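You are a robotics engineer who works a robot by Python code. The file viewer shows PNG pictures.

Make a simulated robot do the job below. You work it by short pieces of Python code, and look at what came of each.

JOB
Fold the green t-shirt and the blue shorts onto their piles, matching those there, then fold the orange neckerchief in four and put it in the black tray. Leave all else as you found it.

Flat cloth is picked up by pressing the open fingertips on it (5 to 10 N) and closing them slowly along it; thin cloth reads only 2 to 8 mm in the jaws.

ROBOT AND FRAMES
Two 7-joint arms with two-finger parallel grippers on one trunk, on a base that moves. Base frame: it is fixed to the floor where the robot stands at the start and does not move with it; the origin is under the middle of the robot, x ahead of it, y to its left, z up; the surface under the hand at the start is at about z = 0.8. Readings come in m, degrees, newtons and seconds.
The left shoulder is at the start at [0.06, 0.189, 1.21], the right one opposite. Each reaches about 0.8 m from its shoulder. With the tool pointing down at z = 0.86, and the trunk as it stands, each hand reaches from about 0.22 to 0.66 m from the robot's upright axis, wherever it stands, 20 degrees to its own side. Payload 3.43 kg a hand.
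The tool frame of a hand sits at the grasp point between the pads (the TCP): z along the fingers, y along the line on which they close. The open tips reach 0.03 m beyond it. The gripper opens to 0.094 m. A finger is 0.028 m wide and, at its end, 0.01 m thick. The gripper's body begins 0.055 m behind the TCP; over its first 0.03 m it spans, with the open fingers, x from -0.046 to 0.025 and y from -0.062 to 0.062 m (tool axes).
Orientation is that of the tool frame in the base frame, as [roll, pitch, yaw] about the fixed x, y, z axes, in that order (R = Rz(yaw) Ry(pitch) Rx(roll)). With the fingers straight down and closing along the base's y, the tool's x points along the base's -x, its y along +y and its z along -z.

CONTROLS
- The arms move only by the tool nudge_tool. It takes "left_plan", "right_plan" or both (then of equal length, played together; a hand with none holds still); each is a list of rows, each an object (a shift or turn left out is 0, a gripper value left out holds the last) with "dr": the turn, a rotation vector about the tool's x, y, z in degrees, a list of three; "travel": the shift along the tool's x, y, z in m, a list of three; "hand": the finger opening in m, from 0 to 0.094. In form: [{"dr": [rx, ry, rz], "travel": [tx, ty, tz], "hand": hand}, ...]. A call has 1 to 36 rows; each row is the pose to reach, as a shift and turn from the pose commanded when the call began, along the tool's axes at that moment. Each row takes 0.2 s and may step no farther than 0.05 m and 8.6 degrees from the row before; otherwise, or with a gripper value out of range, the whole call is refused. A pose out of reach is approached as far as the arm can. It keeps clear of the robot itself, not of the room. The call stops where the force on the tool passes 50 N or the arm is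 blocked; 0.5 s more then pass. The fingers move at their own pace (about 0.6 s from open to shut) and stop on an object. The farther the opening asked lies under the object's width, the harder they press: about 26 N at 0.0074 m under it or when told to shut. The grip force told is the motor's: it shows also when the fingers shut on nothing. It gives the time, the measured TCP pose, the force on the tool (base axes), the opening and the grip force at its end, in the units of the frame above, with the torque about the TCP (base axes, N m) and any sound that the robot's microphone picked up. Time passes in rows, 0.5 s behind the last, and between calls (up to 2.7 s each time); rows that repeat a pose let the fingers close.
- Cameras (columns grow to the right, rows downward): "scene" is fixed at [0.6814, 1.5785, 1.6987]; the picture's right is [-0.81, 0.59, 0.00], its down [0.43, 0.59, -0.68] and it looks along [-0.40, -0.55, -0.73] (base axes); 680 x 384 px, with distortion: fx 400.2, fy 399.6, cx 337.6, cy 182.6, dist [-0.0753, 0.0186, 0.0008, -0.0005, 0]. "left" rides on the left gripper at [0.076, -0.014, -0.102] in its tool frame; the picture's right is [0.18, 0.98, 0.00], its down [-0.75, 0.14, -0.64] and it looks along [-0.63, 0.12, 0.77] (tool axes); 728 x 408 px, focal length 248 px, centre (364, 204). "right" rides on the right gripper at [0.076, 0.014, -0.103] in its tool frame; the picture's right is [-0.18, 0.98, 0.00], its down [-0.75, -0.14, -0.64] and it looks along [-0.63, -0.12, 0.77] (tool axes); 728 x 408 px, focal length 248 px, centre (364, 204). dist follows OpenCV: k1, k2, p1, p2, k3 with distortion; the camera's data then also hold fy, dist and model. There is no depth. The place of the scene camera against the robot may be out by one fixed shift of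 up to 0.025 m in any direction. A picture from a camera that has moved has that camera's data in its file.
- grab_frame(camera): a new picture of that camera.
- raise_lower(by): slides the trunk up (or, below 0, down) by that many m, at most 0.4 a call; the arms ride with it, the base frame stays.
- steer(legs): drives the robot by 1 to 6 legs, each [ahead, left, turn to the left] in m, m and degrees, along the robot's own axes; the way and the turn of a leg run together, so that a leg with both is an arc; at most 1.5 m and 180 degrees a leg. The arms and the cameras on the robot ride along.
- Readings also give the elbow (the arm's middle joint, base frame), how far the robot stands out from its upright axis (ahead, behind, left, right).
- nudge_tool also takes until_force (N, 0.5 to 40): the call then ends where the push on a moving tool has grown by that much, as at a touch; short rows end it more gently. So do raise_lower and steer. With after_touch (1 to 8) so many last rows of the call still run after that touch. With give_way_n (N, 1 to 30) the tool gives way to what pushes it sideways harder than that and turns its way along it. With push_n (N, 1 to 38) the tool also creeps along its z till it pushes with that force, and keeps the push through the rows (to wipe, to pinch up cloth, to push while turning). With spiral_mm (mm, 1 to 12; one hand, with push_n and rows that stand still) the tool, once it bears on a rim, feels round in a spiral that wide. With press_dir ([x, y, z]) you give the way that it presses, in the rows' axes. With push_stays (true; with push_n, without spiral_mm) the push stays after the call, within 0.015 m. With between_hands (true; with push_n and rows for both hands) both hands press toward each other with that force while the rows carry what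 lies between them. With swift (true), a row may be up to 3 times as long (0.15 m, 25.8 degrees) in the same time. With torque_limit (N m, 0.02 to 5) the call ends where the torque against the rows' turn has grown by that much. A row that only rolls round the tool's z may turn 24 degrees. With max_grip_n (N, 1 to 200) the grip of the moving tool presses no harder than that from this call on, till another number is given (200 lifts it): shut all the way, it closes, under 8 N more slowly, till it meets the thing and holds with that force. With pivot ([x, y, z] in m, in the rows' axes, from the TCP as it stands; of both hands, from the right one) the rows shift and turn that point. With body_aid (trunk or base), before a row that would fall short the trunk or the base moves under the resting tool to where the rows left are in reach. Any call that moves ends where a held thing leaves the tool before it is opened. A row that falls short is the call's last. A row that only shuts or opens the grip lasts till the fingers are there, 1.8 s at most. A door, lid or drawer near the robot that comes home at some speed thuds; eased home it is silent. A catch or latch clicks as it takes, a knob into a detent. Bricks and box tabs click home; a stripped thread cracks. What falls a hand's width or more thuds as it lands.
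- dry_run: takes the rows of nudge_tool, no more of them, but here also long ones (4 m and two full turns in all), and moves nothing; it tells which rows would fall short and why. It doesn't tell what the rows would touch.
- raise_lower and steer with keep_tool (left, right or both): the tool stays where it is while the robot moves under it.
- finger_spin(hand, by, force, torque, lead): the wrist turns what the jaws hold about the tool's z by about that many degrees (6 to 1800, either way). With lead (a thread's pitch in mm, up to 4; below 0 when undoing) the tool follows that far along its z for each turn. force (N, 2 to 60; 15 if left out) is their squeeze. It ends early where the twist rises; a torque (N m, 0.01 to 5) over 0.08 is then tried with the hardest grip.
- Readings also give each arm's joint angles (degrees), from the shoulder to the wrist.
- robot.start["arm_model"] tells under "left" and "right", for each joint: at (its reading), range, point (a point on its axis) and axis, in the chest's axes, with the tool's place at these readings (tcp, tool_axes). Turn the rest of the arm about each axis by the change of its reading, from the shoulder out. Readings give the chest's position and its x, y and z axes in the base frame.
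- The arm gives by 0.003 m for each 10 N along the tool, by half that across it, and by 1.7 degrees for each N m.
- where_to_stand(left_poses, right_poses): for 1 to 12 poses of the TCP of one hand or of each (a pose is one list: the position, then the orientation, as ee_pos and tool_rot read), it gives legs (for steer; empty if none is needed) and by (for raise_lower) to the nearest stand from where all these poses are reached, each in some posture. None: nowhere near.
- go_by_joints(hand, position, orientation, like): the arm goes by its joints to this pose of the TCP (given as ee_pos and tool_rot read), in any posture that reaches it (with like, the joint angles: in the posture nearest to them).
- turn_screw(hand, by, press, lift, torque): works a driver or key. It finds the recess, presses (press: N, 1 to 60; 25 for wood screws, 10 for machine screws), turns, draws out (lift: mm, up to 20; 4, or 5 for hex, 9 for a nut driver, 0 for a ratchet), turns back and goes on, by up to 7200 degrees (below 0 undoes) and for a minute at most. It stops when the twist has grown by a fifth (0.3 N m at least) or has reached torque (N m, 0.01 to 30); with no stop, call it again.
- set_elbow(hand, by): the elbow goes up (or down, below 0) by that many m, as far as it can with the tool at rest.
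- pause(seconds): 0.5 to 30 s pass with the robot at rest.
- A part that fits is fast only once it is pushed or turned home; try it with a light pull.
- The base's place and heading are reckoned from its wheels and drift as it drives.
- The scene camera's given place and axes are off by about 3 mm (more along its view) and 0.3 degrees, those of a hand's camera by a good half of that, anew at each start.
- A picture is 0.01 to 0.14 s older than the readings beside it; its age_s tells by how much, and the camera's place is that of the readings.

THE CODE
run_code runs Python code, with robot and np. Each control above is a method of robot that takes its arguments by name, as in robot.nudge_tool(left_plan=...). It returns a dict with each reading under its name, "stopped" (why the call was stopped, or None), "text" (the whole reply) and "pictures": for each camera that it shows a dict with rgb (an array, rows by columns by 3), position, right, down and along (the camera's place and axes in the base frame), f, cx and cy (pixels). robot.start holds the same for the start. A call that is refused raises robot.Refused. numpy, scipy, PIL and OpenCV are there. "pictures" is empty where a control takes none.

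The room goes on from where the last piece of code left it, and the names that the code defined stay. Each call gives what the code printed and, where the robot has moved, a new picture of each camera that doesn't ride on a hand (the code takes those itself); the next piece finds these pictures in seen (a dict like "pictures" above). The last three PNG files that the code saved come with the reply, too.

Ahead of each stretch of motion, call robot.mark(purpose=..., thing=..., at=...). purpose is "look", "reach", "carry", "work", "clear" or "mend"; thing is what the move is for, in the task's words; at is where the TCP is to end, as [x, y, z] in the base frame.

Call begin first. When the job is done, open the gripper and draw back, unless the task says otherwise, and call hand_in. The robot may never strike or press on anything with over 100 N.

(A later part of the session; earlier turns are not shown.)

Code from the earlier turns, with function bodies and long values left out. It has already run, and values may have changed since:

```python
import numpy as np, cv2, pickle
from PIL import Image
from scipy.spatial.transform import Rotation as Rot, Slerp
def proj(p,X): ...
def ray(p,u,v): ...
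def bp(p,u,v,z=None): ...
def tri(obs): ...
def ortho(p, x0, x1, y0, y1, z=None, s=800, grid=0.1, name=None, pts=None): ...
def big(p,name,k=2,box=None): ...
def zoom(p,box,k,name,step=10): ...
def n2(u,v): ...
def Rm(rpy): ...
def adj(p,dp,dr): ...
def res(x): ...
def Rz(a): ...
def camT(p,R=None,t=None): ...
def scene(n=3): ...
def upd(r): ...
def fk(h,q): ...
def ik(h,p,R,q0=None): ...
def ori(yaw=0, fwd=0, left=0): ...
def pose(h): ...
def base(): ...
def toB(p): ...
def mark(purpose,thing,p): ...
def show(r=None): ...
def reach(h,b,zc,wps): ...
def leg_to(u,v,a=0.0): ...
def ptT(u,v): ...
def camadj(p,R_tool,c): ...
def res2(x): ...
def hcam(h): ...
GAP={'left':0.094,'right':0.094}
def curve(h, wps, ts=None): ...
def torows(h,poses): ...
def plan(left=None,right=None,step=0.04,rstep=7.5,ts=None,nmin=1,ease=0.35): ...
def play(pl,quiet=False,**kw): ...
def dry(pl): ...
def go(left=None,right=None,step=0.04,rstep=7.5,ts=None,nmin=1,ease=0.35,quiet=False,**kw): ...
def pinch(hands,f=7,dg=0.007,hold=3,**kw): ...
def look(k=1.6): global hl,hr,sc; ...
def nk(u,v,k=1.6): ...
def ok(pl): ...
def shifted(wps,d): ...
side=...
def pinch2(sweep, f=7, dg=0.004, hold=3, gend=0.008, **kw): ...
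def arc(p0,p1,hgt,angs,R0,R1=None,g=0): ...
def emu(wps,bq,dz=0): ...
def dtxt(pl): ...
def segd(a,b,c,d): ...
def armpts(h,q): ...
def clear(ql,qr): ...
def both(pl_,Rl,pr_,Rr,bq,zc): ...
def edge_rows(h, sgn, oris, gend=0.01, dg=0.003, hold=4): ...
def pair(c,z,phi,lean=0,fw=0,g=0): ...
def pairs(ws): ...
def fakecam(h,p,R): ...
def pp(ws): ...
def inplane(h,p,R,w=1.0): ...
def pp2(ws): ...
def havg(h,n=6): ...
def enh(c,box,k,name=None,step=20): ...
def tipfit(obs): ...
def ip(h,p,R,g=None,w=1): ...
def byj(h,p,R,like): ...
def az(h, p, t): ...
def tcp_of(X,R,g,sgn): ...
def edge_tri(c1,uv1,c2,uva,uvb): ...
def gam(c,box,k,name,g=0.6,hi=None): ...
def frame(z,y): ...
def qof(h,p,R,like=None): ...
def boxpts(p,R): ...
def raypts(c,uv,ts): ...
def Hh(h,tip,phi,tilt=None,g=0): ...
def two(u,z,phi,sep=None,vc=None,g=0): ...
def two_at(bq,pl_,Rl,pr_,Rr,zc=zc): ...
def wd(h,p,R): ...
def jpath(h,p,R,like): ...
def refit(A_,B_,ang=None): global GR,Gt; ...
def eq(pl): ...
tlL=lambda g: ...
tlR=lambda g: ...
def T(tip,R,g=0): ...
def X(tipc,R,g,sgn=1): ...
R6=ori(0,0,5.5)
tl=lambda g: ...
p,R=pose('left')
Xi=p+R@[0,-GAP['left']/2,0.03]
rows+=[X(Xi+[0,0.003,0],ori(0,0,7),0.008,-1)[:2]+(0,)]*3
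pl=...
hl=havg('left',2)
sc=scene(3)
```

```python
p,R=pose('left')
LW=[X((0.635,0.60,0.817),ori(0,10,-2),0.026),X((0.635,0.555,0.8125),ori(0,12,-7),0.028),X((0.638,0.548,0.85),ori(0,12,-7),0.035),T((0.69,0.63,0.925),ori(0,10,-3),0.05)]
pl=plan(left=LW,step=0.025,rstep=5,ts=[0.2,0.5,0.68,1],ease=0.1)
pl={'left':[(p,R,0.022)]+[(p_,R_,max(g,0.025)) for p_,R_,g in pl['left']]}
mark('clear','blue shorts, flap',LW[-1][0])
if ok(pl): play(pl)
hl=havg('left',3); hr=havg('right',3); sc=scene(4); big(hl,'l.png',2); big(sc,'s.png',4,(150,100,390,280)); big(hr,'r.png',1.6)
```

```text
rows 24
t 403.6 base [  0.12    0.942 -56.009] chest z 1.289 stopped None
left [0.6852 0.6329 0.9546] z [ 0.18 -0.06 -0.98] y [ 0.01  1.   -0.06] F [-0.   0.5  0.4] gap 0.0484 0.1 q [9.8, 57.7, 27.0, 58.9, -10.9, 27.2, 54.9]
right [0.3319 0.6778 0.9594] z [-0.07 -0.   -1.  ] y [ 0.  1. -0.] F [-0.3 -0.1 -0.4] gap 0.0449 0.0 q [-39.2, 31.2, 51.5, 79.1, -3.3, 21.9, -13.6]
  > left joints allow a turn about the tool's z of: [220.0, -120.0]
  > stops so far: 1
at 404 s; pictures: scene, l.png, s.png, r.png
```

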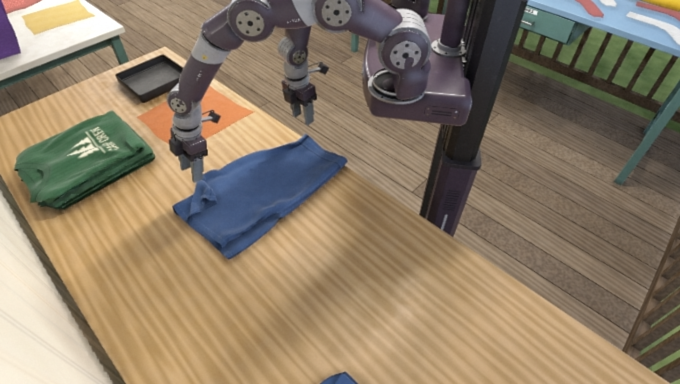

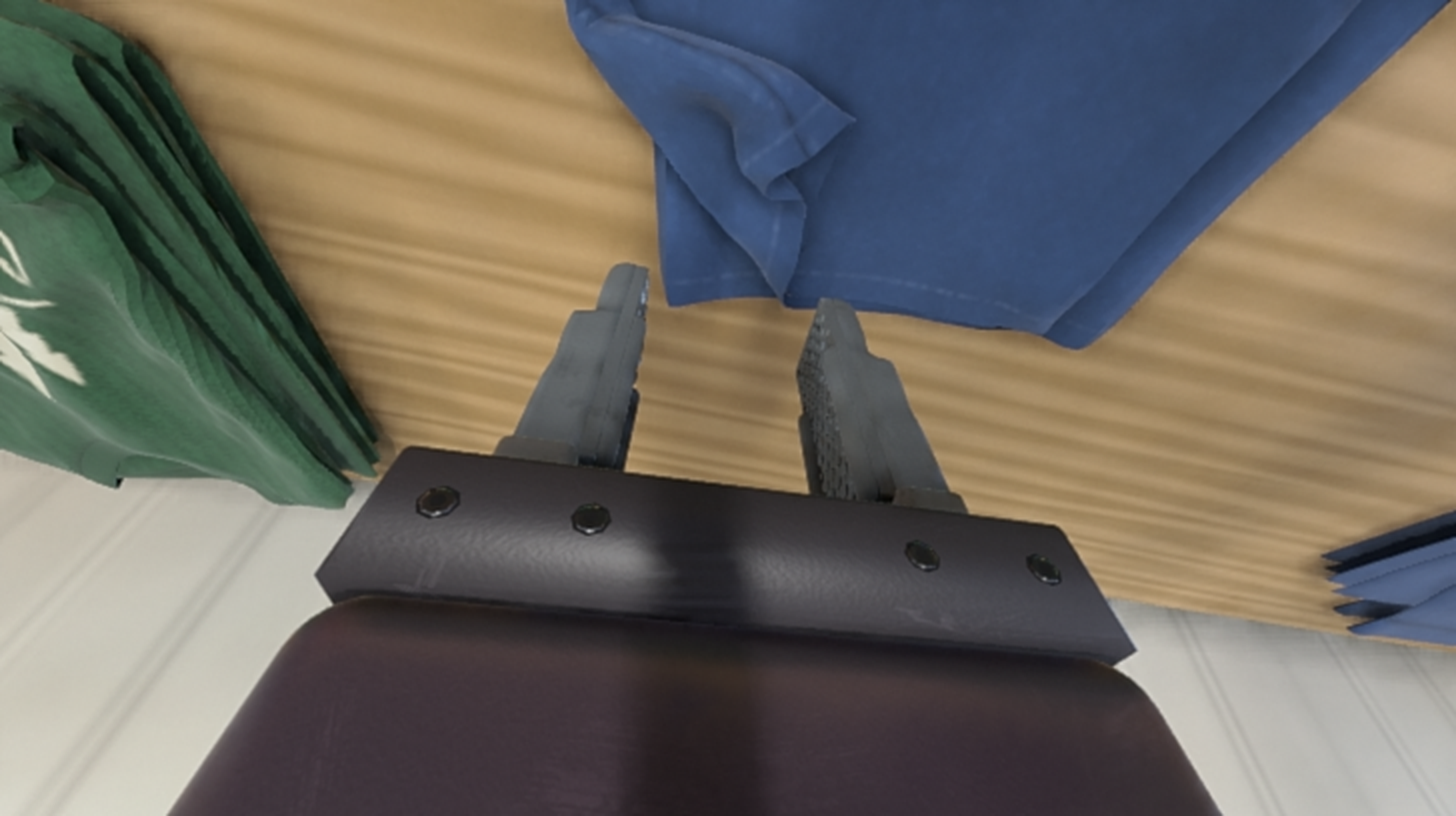

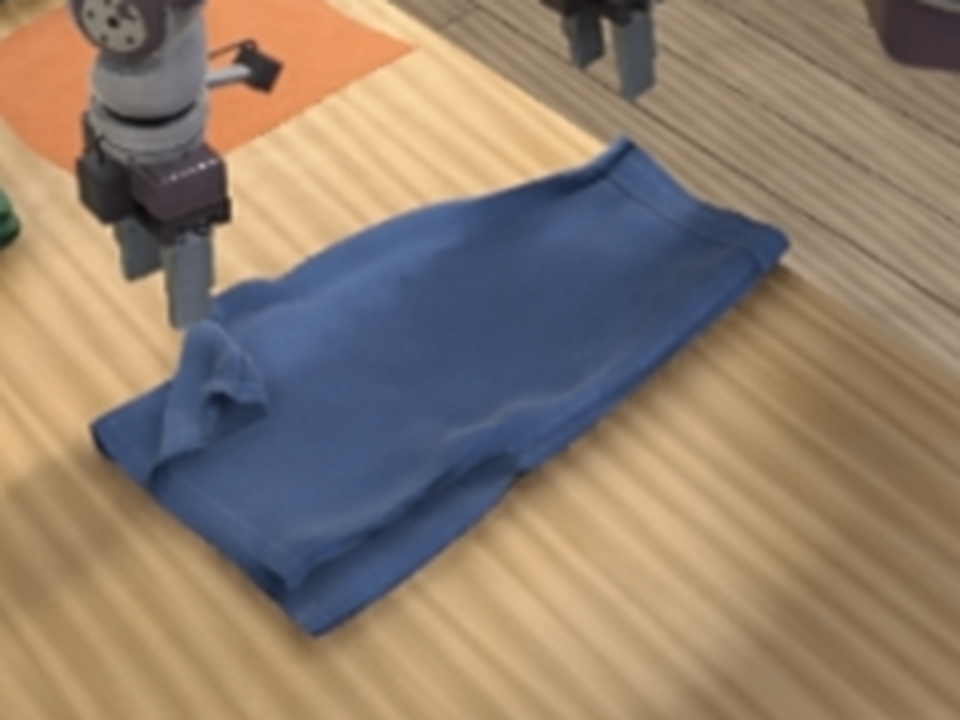

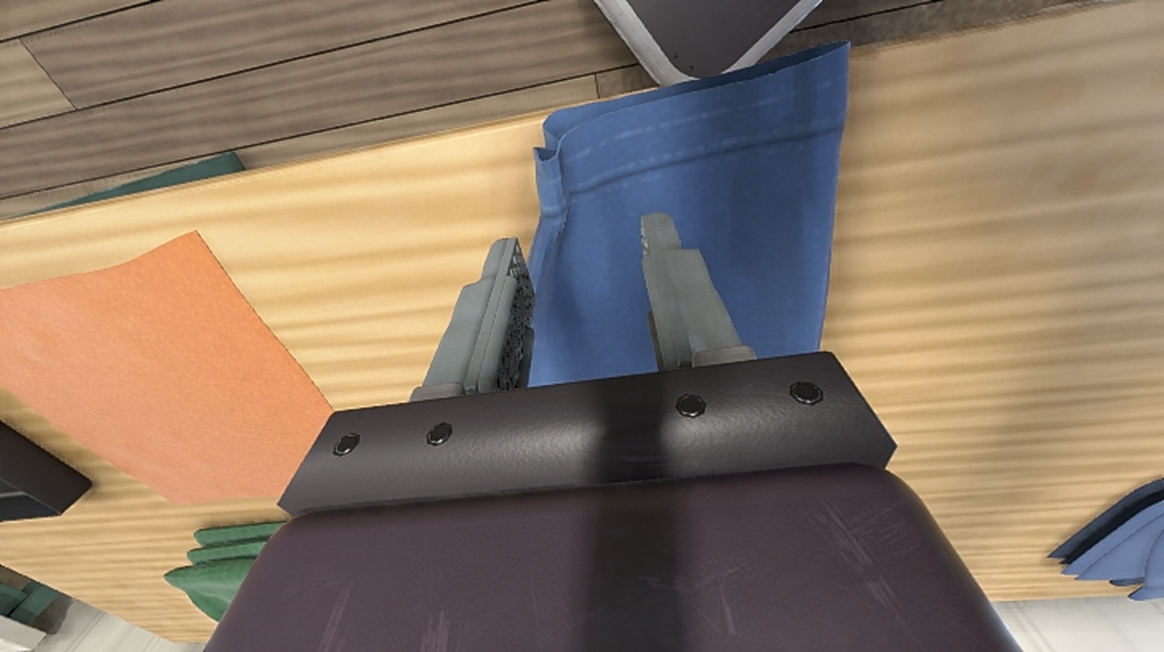

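```python
gam(sc,(170,165,235,230),12,'c.png',0.9,170)
ortho(hl,0.6,0.8,0.53,0.75,z=0.826,s=4000,grid=0.025,name='a.png')
for k in('shorts_r','shorts_l','heapL','heapR'):
    c=globals()[k]; print(k,np.round(c['position'],3),np.round(c['along'],2))
side([ortho(globals()[k],0.7,1.1,1.17,1.62,z=0.822,s=1500,grid=0.05) for k in('shorts_r','shorts_l')],'b.png')
```

```text
shorts_r [0.615 0.92  1.107] [ 0.62 -0.13 -0.77]
shorts_l [0.84  0.893 1.101] [ 0.65  0.11 -0.75]
heapL [0.577 1.364 1.134] [ 0.19  0.58 -0.79]
heapR [0.555 1.13  1.118] [ 0.39  0.67 -0.63]
at 404 s; pictures: c.png, a.png, b.png
```

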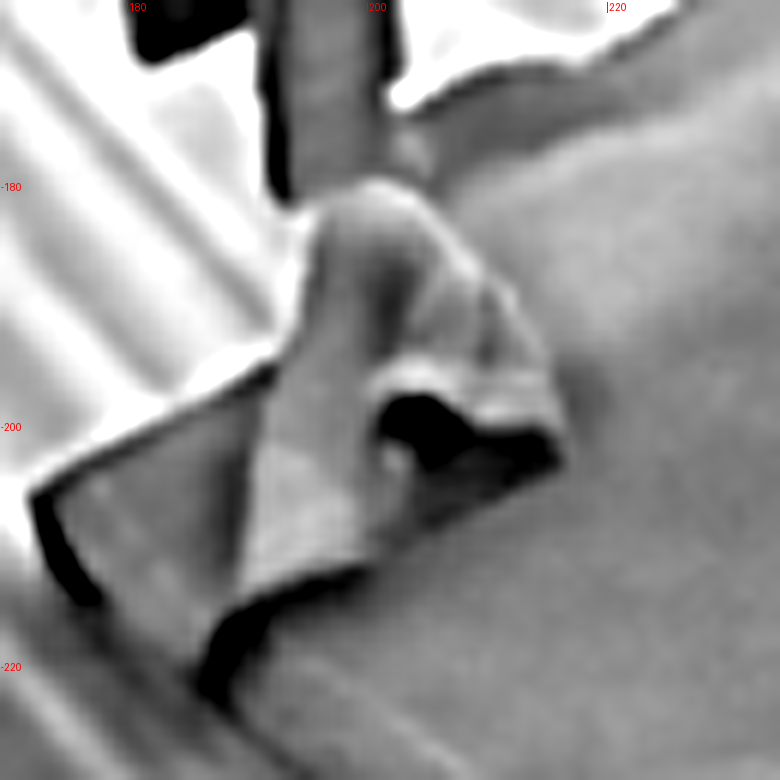

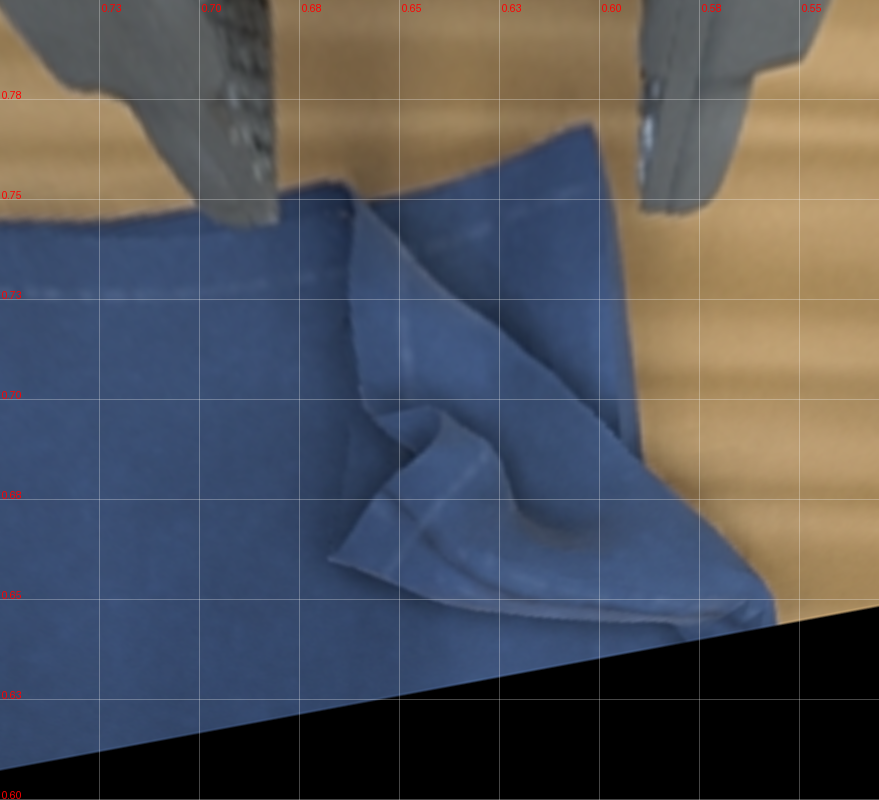

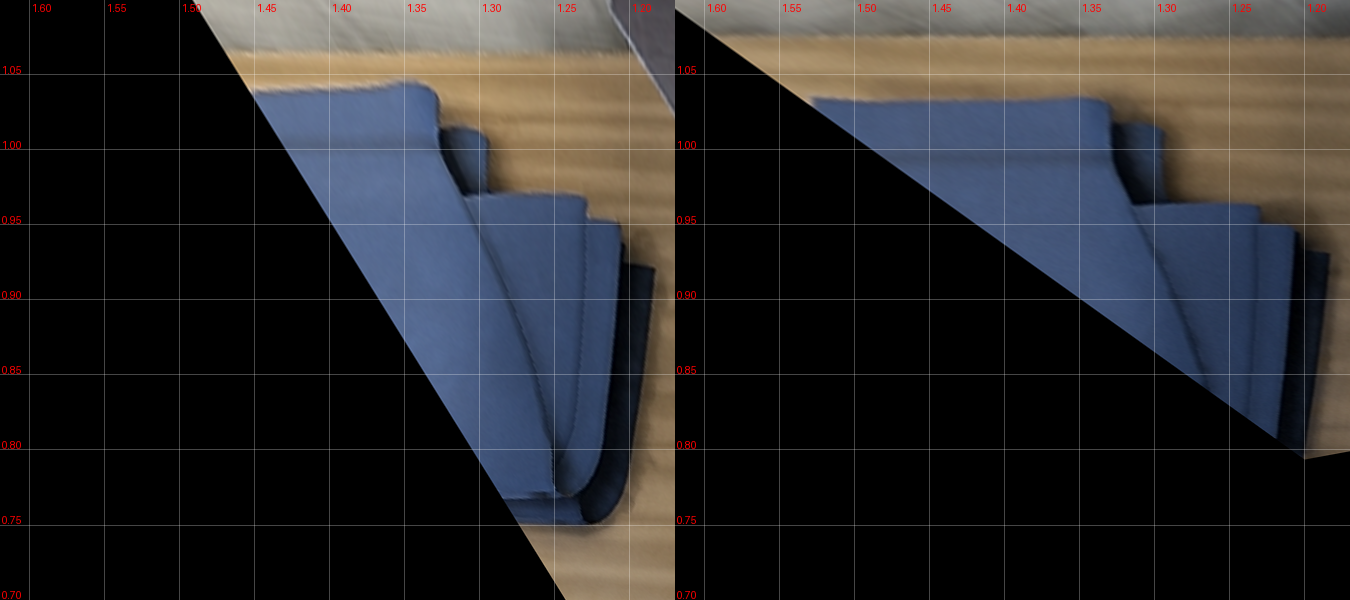

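```python
print(tri([(hl,428,60),(sc,216,202.5)]))
dv=np.array([0.72,-0.69,0]); P0=np.array([0.66,0.668,0])
def Rp(l): return Rz(np.radians(46))@ori(0,0,-l)
def W(s,z,l,g=0.075): return X(P0+s*dv+[0,0,z],Rp(l),g,1)
LW=[W(-0.022,0.86,18),W(-0.016,0.8215,20),W(0.03,0.8225,23),W(0.068,0.829,26),W(0.10,0.822,28),W(0.135,0.818,30),W(0.14,0.87,30)]
pl=plan(left=LW[:2],step=0.03,ease=0.6); print(dtxt(plan(left=LW,step=0.03)))
mark('mend','blue shorts, hem corner',LW[-2][0])
if ok(pl):
    play(pl); hl=havg('left',2); big(hl,'l.png',3,(200,20,530,240))
```

```text
(array([0.66579487, 0.66929499, 0.81589753]), [array([-2.3,  2.5]), array([ 0.9, -0.1])])
24 rows: every row is in reach
rows 12
t 406.6 base [  0.12    0.942 -56.009] chest z 1.289 stopped None
left [0.6657 0.6614 0.8621] z [ 0.24 -0.24 -0.94] y [-0.68  0.65 -0.34] F [-0.1  0.5  0.7] gap 0.0746 0.1 q [12.7, 61.0, 42.4, 55.4, 8.3, 1.4, 81.2]
right [0.3317 0.6776 0.9594] z [-0.07 -0.   -1.  ] y [ 0.  1. -0.] F [-0.4 -0.1 -0.5] gap 0.0449 0.0 q [-39.2, 31.1, 51.6, 79.2, -3.3, 21.9, -13.5]
  > left joints allow a turn about the tool's z of: [360.0, -240.0]
  > stops so far: 1
at 407 s; pictures: scene, l.png
```

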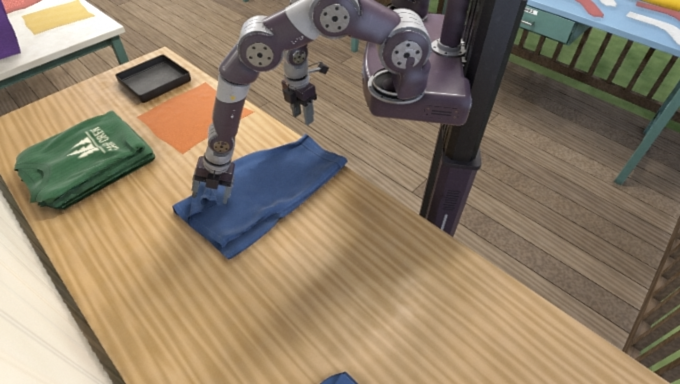

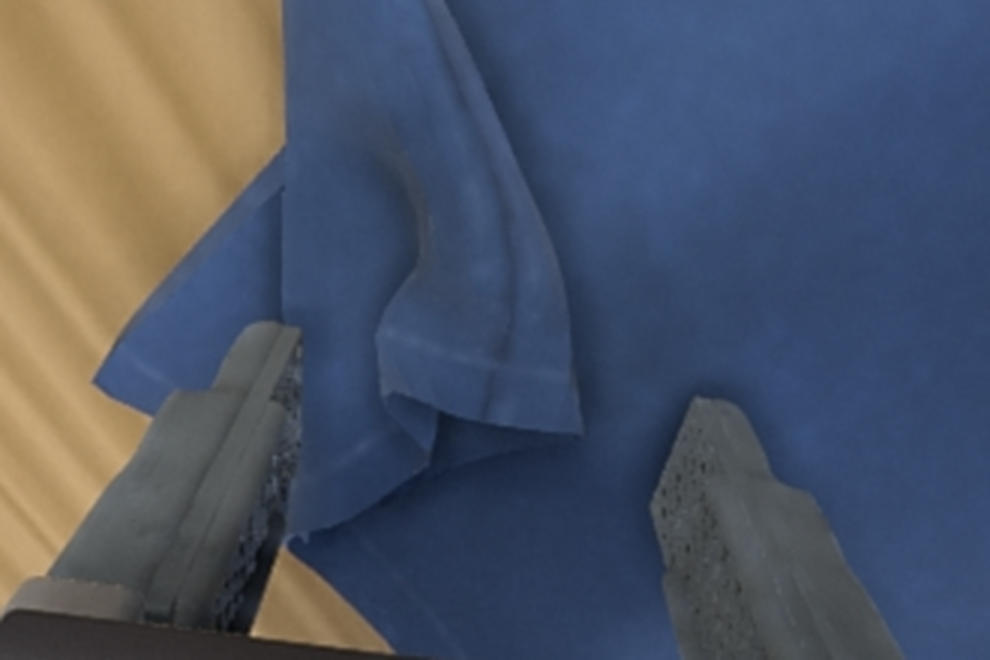

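```python
P0=np.array([0.665,0.669,0])+0.010*np.array([-0.69,-0.72,0])
LW=[W(-0.008,0.8145,20),W(0.028,0.8155,22),W(0.066,0.822,26),W(0.10,0.8175,28),W(0.138,0.814,30),W(0.142,0.86,29),W(0.10,0.91,22)]
pl=plan(left=LW,step=0.022,ease=0.2)
if ok(pl): play(pl)
hl=havg('left',2); sc=scene(4); big(hl,'l.png',2); big(sc,'s.png',4,(150,100,390,280))
```

```text
rows 18
t 410.6 base [  0.12    0.942 -56.009] chest z 1.2852 stopped None
left [0.7469 0.5766 0.9524] z [ 0.27 -0.26 -0.93] y [-0.66  0.65 -0.38] F [0.  0.3 0.3] gap 0.0746 0.0 q [12.0, 78.5, -2.8, 62.4, 0.1, 19.5, 89.6]
right [0.3318 0.6776 0.9593] z [-0.07 -0.   -1.  ] y [ 0.  1. -0.] F [-0.2  0.  -0.3] gap 0.0449 0.0 q [-39.2, 30.9, 50.5, 80.4, -3.3, 21.9, -13.5]
  > left joints allow a turn about the tool's z of: [260.0, -80.0]
  > stops so far: 1
at 411 s; pictures: scene, l.png, s.png
```

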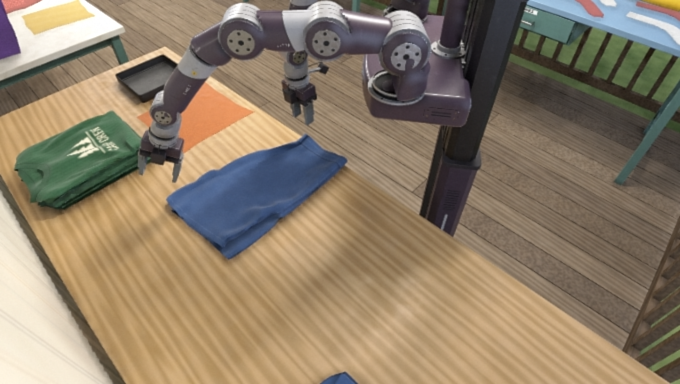

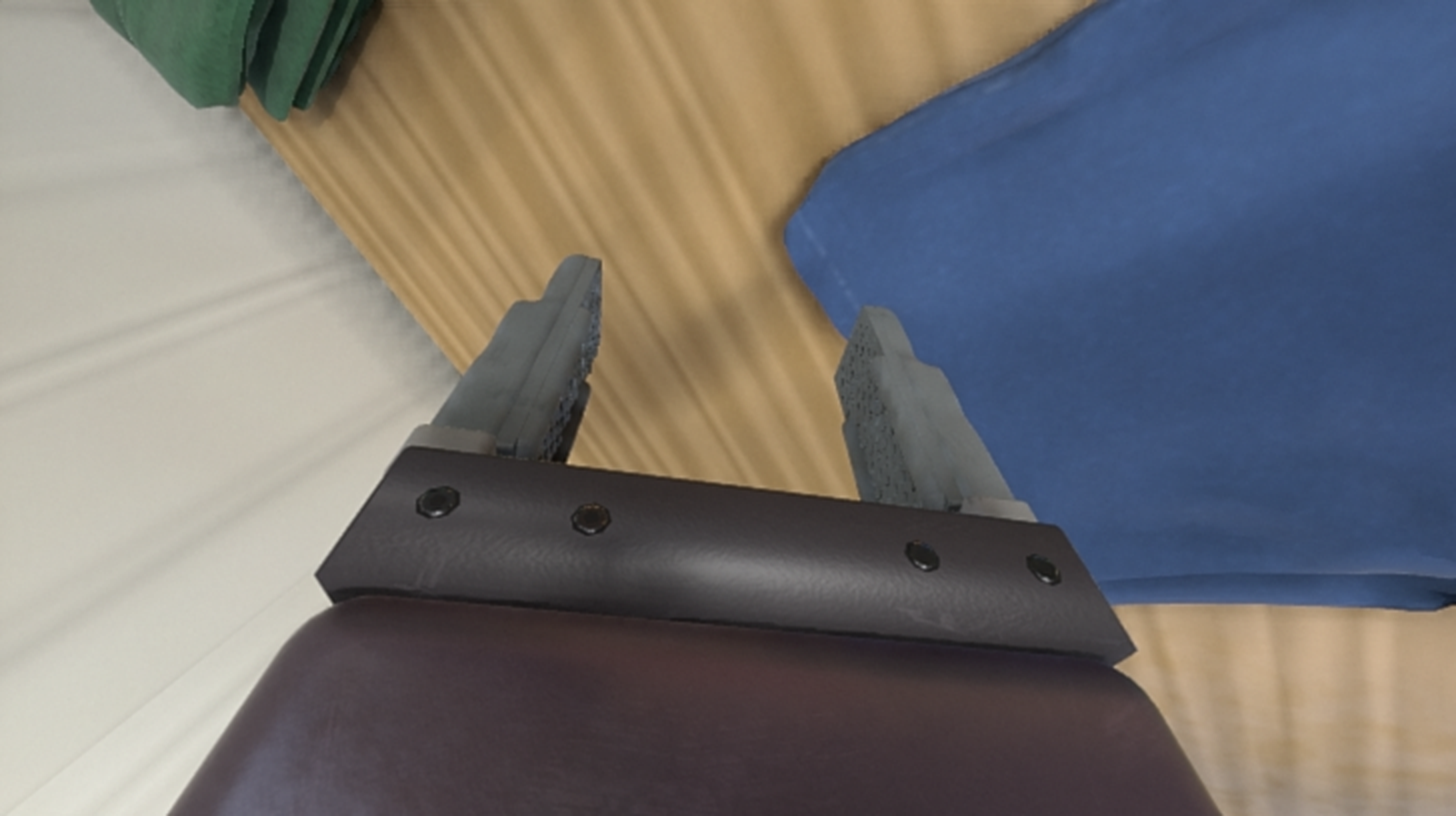

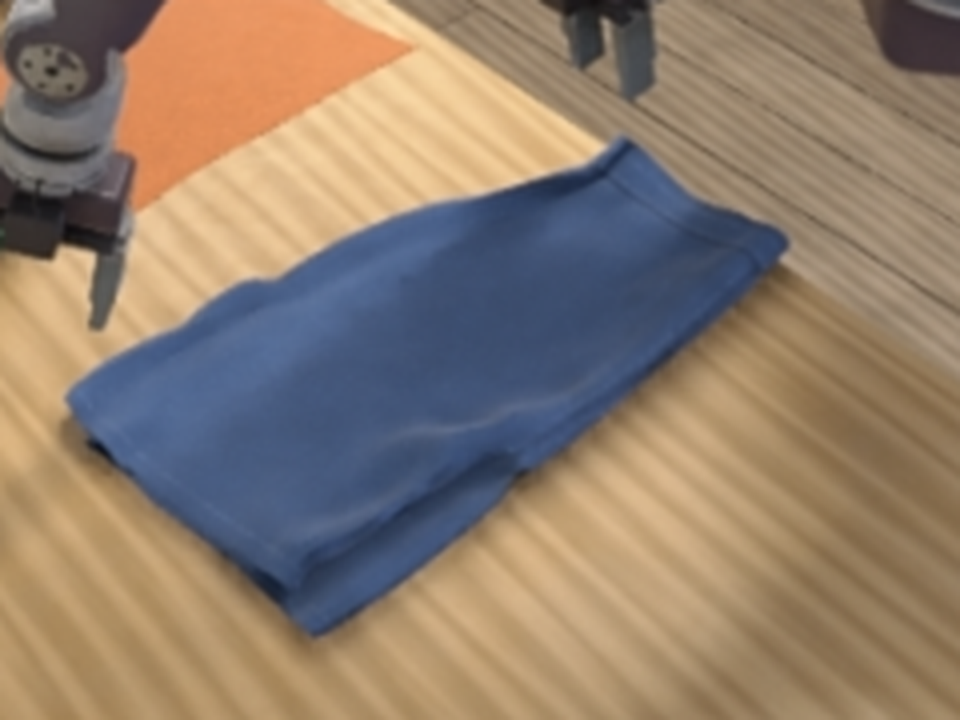

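```python
scF=scene(5); ortho(scF,0.25,0.85,0.5,0.95,z=0.815,s=1600,name='o.png',grid=0.05)
BQ=(-0.085,0.745,0)
hlw=(np.array([0.31,0.825,0.94]),ori(-90,4),0.05); hrw=(np.array([0.31,0.668,0.94]),ori(90,4),0.05)
print(two_at(BQ,*hlw[:2],*hrw[:2]))
el,=emu([hlw],BQ); er,=emu([hrw],BQ)
pL,RL=pose('left'); mid=((pL+el[0])/2+[0,0,0.01],Rz(np.radians(-50))@ori(0),0.06)
pl=plan(left=[mid,el],right=[(pose('right')[0]*0.5+er[0]*0.5,Slerp([0,1],Rot.from_matrix([pose('right')[1],er[1]]))(0.5).as_matrix(),0.05),er],rstep=8.4,ease=0.2,ts=[0.5,1]); print(dtxt(pl))
```

```text
('L', array([-18.,  46.,  26., 101., -29.,   2., -43.]), 0, 'R', array([-19.,  46.,  27., 100., -26.,   3., -44.]), 0, 'clear 0.16', array([0.4 , 0.08]), array([ 0.4 , -0.08]))
28 rows: every row is in reach
at 411 s; pictures: scene, o.png
```

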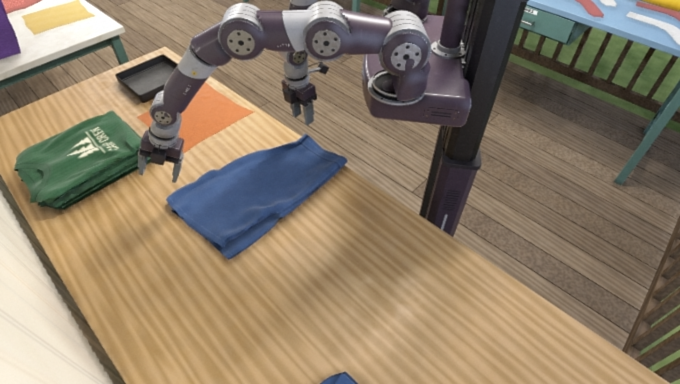

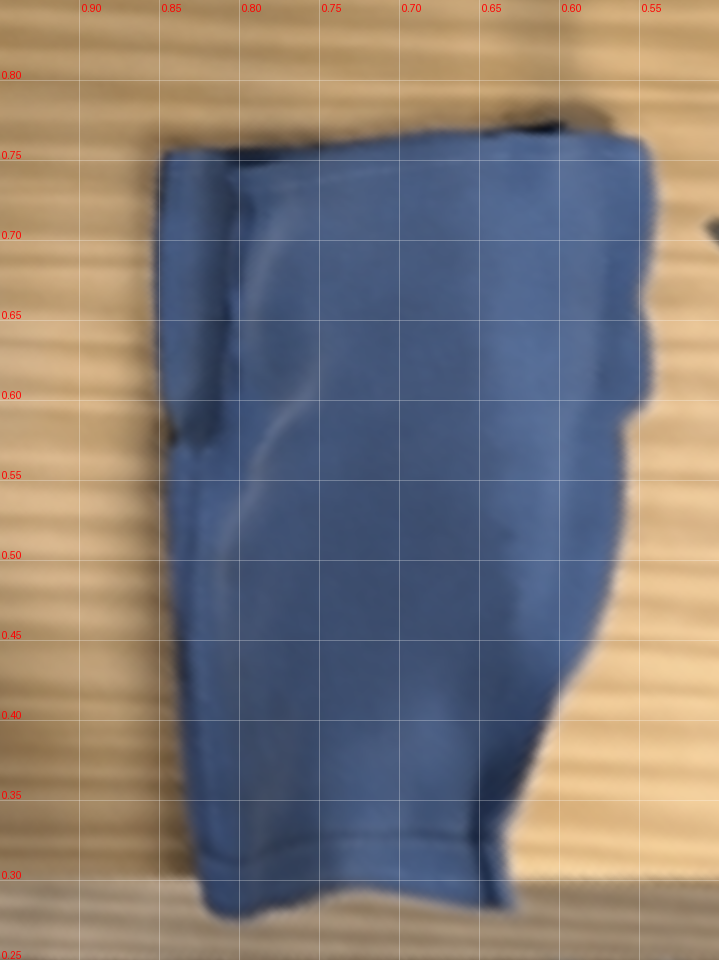

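```python
BQ=(-0.205,0.743,0)
hlw=(np.array([0.305,0.822,0.94]),ori(-90,4),0.05); hrw=(np.array([0.305,0.664,0.94]),ori(90,4),0.05)
print(two_at(BQ,*hlw[:2],*hrw[:2])); print(two_at(BQ,(0.325,0.815,0.84),ori(-90,14),(0.325,0.672,0.84),ori(90,14)))
el,=emu([hlw],BQ); er,=emu([hrw],BQ)
mid=((pL+el[0])/2+[0,0.03,0.01],Rz(np.radians(-50))@ori(0,0,0),0.06)
pl=plan(left=[mid,el],right=[(pose('right')[0]*0.5+er[0]*0.5,Slerp([0,1],Rot.from_matrix([pose('right')[1],er[1]]))(0.5).as_matrix(),0.05),er],rstep=8.5,ease=0.1,ts=[0.5,1])
mark('reach','blue shorts, waist',(0.32,0.815,0.84))
if ok(pl):
    play(pl)
    r=upd(robot.steer(legs=[leg_to(*BQ)])); show(r)
    hl=havg('left',3); hr=havg('right',3); sc=scene(4)
    big(hl,'l.png',1.6); big(hr,'r.png',1.6); big(sc,'s.png',4,(250,40,450,220))
```

```text
('L', array([-14.,  53.,  32.,  66.,  -2.,  25., -74.]), 0, 'R', array([-14.,  53.,  31.,  66.,  -2.,  26., -74.]), 0, 'clear 0.16', array([0.51, 0.08]), array([ 0.51, -0.08]))
('L', array([-15.,  73.,  24.,  61., -24.,   9., -52.]), 0, 'R', array([-16.,  73.,  25.,  60., -24.,   9., -51.]), 0, 'clear 0.14', array([0.53, 0.07]), array([ 0.53, -0.07]))
DRY 26 left hand would fall short: row 25, 26 (row 25: joint 5 at its end (1 is at the shoulder); short by 0.001 m and 31.0 degrees; another posture of the arm reaches the last pose; with body_aid the robot looks for a place from which the rows are in reach)
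at 411 s; pictures: scene
```

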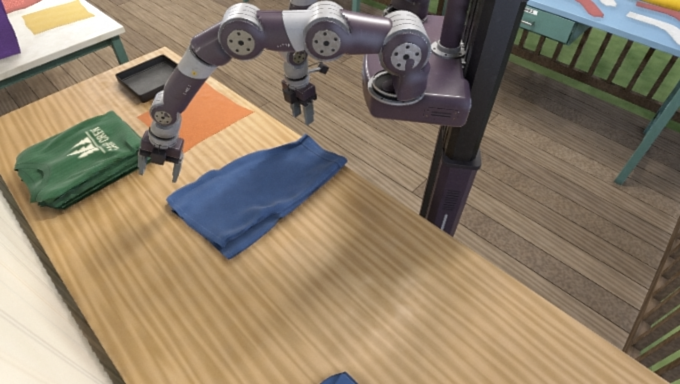

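```python
pl=plan(right=[er],step=0.045,ease=0.3)
if ok(pl):
    play(pl,quiet=True)
    byj('left',*el[:2],[-14,53,32,66,-2,25,-74])
    r=upd(robot.steer(legs=[leg_to(*BQ)])); show(r)
    hl=havg('left',3); hr=havg('right',3); sc=scene(4)
    big(hl,'l.png',1.6); big(hr,'r.png',1.6); big(sc,'s.png',4,(250,40,450,220))
```

```text
ik [-14.  53.  32.  66.  -2.  25. -74.] 0.0
t 416.3 base [  0.12    0.942 -56.009] chest z 1.2852 stopped None
left [0.4712 0.5627 0.9402] z [ 0.04 -0.06 -1.  ] y [ 0.56 -0.83  0.07] F [-0.   0.5 -0.1] gap 0.0746 0.0 q [-14.3, 62.1, 8.7, 85.0, -3.3, 20.1, -72.7]
right [0.3397 0.474  0.9399] z [ 0.04 -0.06 -1.  ] y [-0.56  0.83 -0.07] F [-0.5 -0.3 -0.5] gap 0.0508 0.1 q [-14.3, 48.7, 38.5, 63.1, -2.5, 25.8, -73.2]
  > stops so far: 1
t 419.3 base [-0.204  0.746  1.191] chest z 1.2851 stopped None
left [0.3012 0.834  0.9396] z [ 0.07  0.   -1.  ] y [1.   0.02 0.07] F [-0.7  0.3  0. ] gap 0.0746 0.1 q [-14.3, 62.2, 8.7, 85.0, -3.4, 20.0, -72.6]
right [0.3044 0.6757 0.9395] z [ 0.07 -0.   -1.  ] y [-1.   -0.01 -0.07] F [ 0.1 -0.1 -0.3] gap 0.0508 0.0 q [-14.3, 48.7, 38.4, 63.0, -2.5, 25.8, -73.2]
  > stops so far: 1
at 419 s; pictures: scene, l.png, r.png, s.png
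```

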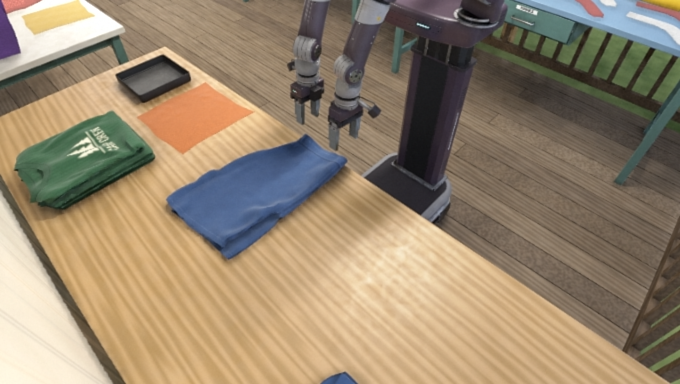

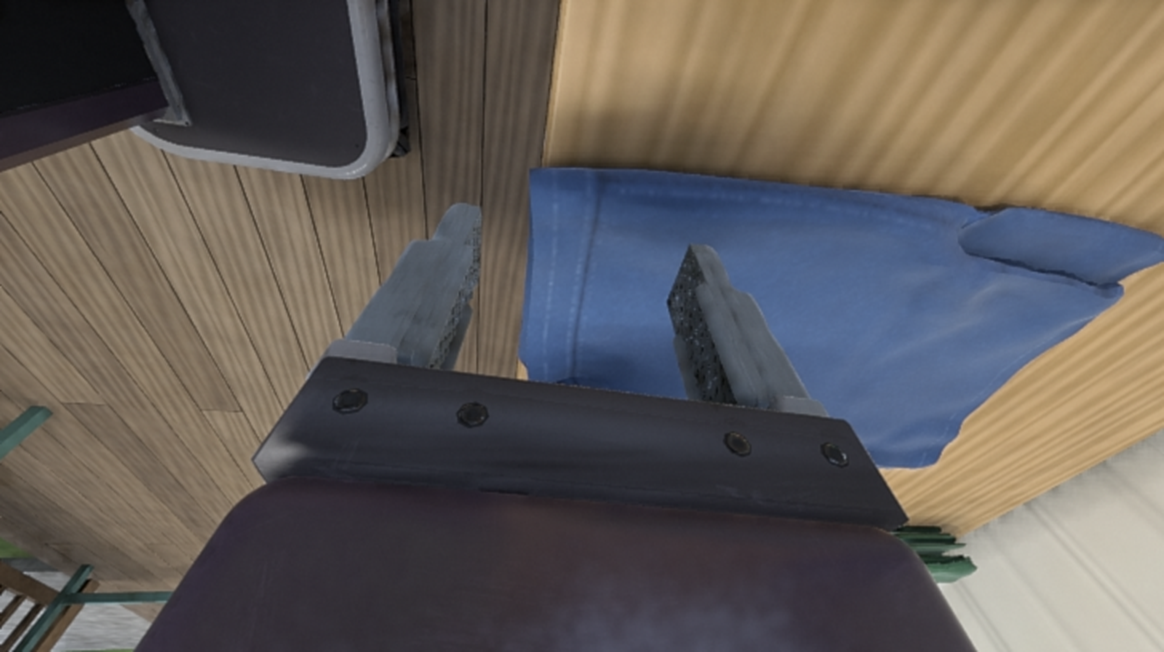

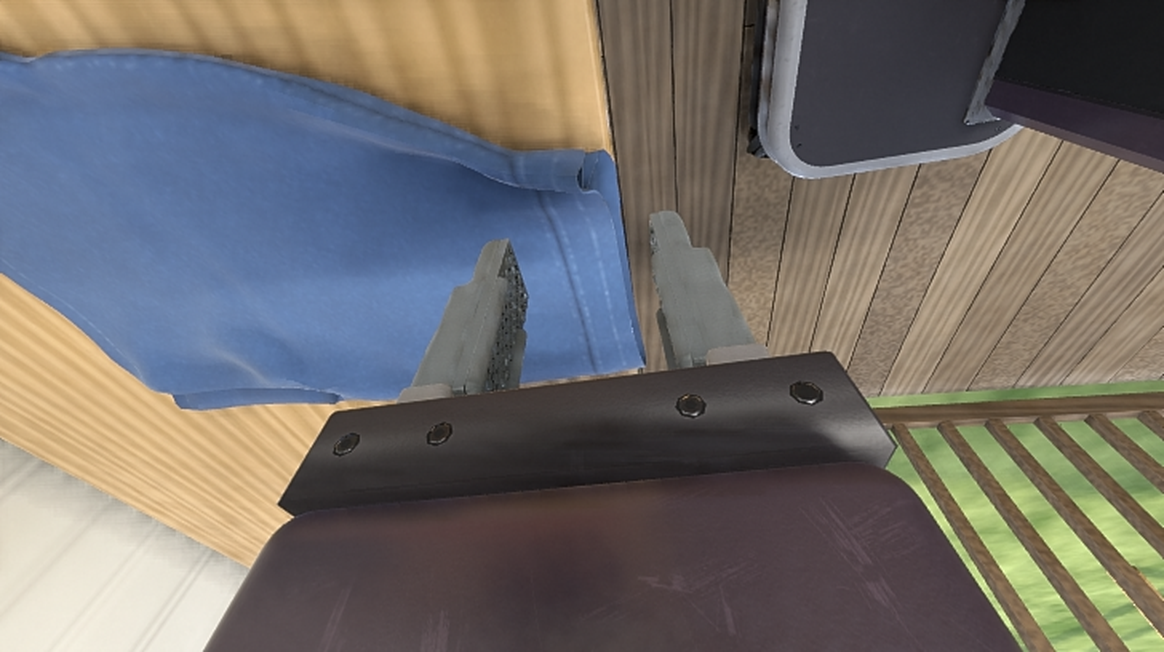

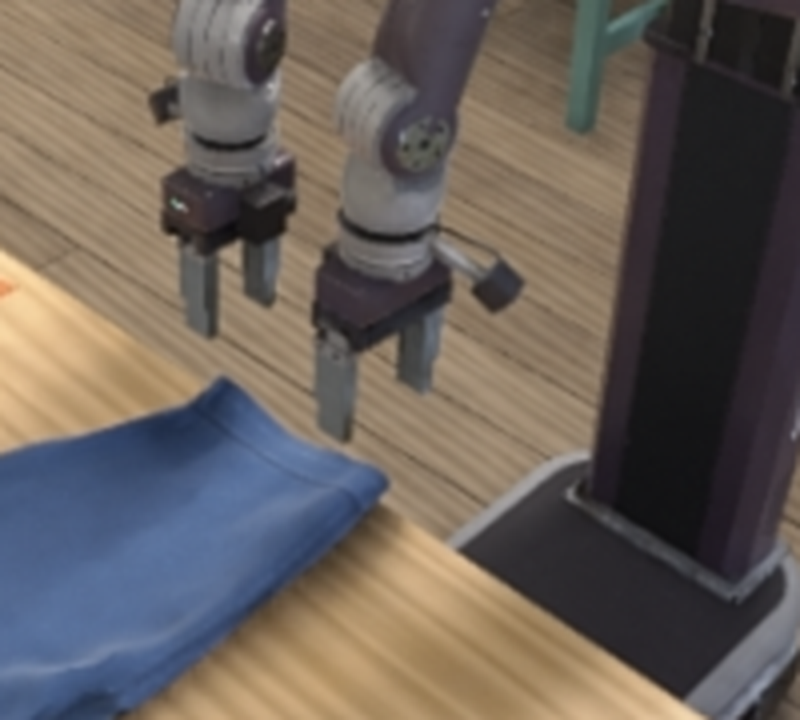

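```python
def s4(u,v,box=(250,40)): return np.array([box[0]+u/4-0.375,box[1]+v/4-0.375])
dx=tipfit([('left',1,s4(338,436)),('left',-1,s4(417,387)),('right',-1,s4(204,331)),('right',1,s4(263,299))])
e=[bp(hl,560/1.6,2/1.6,0.803),bp(hl,543/1.6,160/1.6,0.803),bp(hr,594/1.6,2/1.6,0.803),bp(hr,611/1.6,140/1.6,0.803)]; print(np.round(e,4))
print('corner',tri([(hl,331.5,106),(hr,404,228)]),bp(scF,347.5,160.5,0.822))
print('crotch',bp(hl,600,148,0.815),bp(scF,268,215,0.815),'hem',bp(hr,111,254,0.81),bp(scF,228,258,0.81))
```

```text
drift fix [-0.0028 -0.0059] [ 1.1 -0.6  0.5 -0.7 -0.5  0.6 -1.2  0.8]
[[0.2876 0.9045 0.803 ]
 [0.2896 0.8326 0.803 ]
 [0.2965 0.6023 0.803 ]
 [0.2962 0.6633 0.803 ]]
corner (array([0.28579024, 0.8308931 , 0.81741422]), [array([3.2, 0.6]), array([ 2.3, -0.2])]) [0.28521433 0.82633457 0.822     ]
crotch [0.57536324 0.83676741 0.815     ] [0.59265878 0.81003538 0.815     ] hem [0.77876725 0.85340064 0.81      ] [0.75240252 0.84103793 0.81      ]
at 419 s; pictures: none, as the robot has not moved
```

```python
c=np.array([[0.303,0.755]]); refit(c,c+dx,-1.0)
hl=havg('left',3); hr=havg('right',3); show()
side([ortho(hl,0.25,0.4,0.7,0.88,z=0.816,s=4000,grid=0.025),ortho(hr,0.25,0.4,0.6,0.78,z=0.816,s=4000,grid=0.025)],'a.png')
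```

```text
turn -1.0 shift [-0.00277929 -0.00591416]
t 419.3 base [-0.207  0.749  0.191] chest z 1.2851 stopped None
left [0.2998 0.8281 0.9396] z [ 0.07  0.   -1.  ] y [ 1.   -0.    0.07] F [-0.7  0.3  0. ] gap 0.0746 0.1 q [-14.3, 62.2, 8.7, 85.0, -3.4, 20.0, -72.6]
right [0.3003 0.6698 0.9395] z [ 0.07 -0.   -1.  ] y [-1.    0.   -0.07] F [ 0.1 -0.1 -0.3] gap 0.0508 0.0 q [-14.3, 48.7, 38.4, 63.0, -2.5, 25.8, -73.2]
at 419 s; pictures: a.png
```

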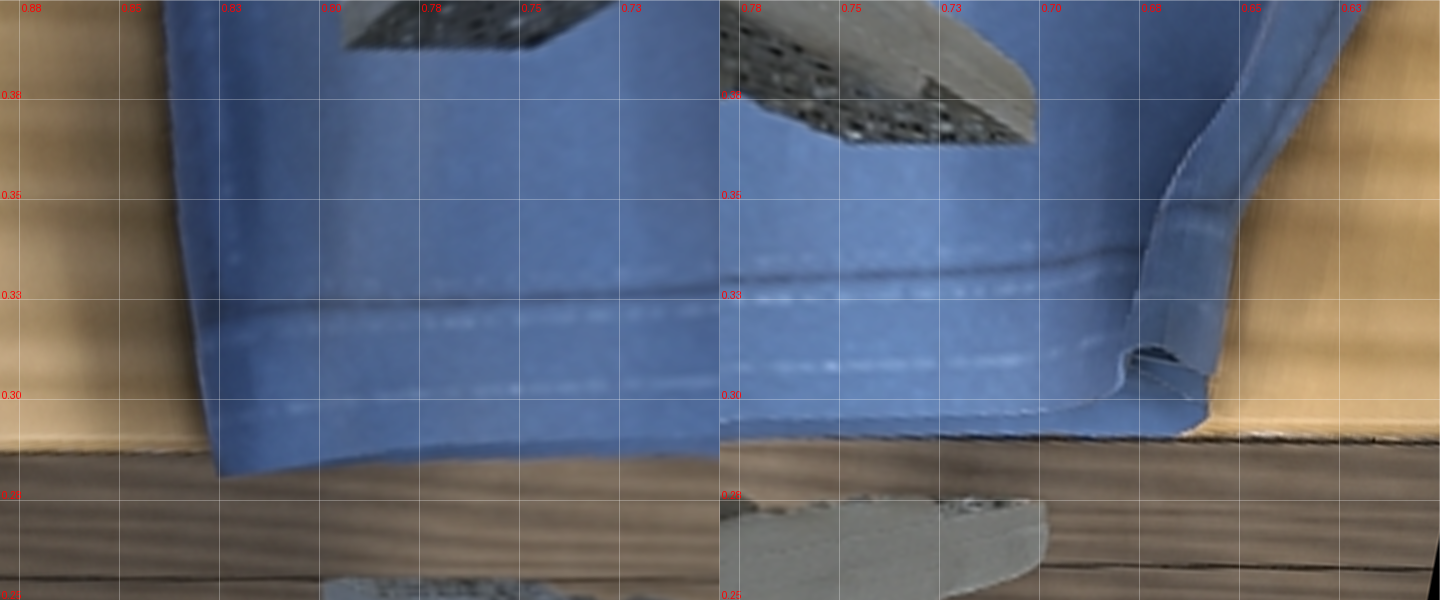

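```python
LW=[X((0.337,0.811,0.84),ori(-90,3),0.057,1),X((0.337,0.811,0.8135),ori(-90,3),0.057,1)]
RW=[X((0.342,0.677,0.84),ori(90,3),0.057,-1),X((0.342,0.677,0.8135),ori(90,3),0.057,-1)]
pl=plan(left=LW,right=RW,step=0.025,ease=0.7)
mark('reach','blue shorts, waist',LW[-1][0])
if ok(pl): play(pl)
def hpics(box=(200,20,530,240),k=2.3):
    global hl,hr
    hl=havg('left',2); hr=havg('right',2)
    ims=[Image.fromarray(c['rgb']).crop(box).resize((int((box[2]-box[0])*k),int((box[3]-box[1])*k)),Image.BICUBIC) for c in(hl,hr)]; side(ims,'a.png')
hpics()
```

```text
rows 7
t 421.9 base [-0.207  0.749  0.191] chest z 1.2851 stopped None
left [0.306  0.8105 0.8426] z [ 0.05 -0.   -1.  ] y [ 1.   -0.    0.05] F [-0.3  0.3  0.3] gap 0.0565 0.2 q [-16.0, 80.7, 7.3, 67.9, -2.4, 21.2, -71.8]
right [0.3116 0.6773 0.8431] z [ 0.06  0.   -1.  ] y [-1.    0.   -0.06] F [ 0.3 -0.3 -0.2] gap 0.0568 0.5 q [-14.7, 71.0, 32.1, 47.4, -1.5, 26.2, -73.7]
  > left joints allow a turn about the tool's z of: [100.0, -240.0]
  > right joints allow a turn about the tool's z of: [240.0, -90.0]
  > stops so far: 1
at 422 s; pictures: scene, a.png
```

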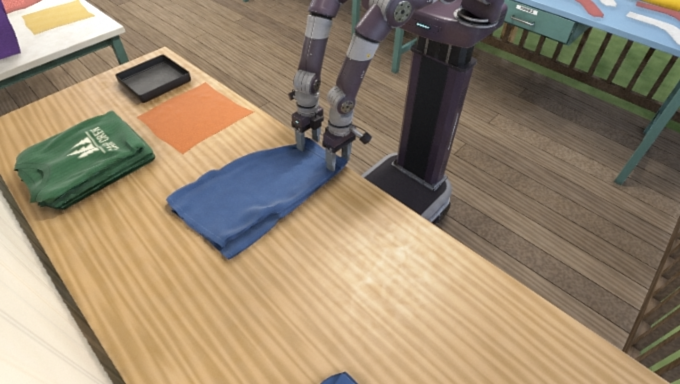

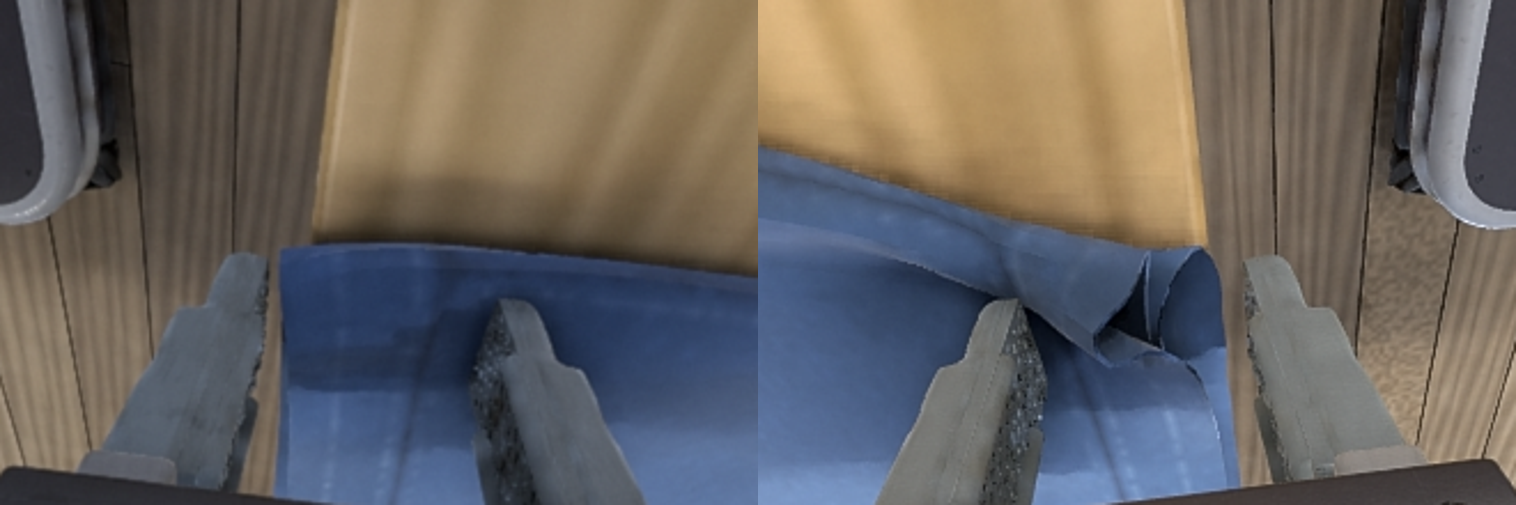

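```python
tl=lambda g: min(12,np.degrees(np.arcsin(np.interp(g,[0.038,0.046],[0.0052,0.003])/(g+0.01))))
pl=eq({'left':edge_rows('left',1,lambda g:ori(-90,tl(g)),gend=0.012,dg=0.0034,hold=4),'right':edge_rows('right',-1,lambda g:ori(90,tl(g)),gend=0.012,dg=0.0034,hold=4)})
if ok(pl):
    play(pl,push_n=7); hpics()
```

```text
rows 19
t 426.1 base [-0.207  0.749  0.191] chest z 1.285 stopped None
left [0.3244 0.8099 0.8395] z [ 0.22 -0.   -0.98] y [ 0.98 -0.    0.22] F [-2.5  0.7  9.7] gap 0.0086 21.5 q [-16.5, 79.0, 11.7, 67.8, -19.4, 10.0, -54.9]
right [0.3293 0.6784 0.8395] z [ 0.21 -0.   -0.98] y [-0.98 -0.   -0.21] F [-1.6 -0.2  6.9] gap 0.011 25.7 q [-15.4, 70.2, 35.5, 46.4, -11.9, 16.8, -63.7]
  > left joints allow a turn about the tool's z of: [120.0, -230.0]
  > right joints allow a turn about the tool's z of: [240.0, -110.0]
  > stops so far: 1
at 428 s; pictures: scene, a.png
```

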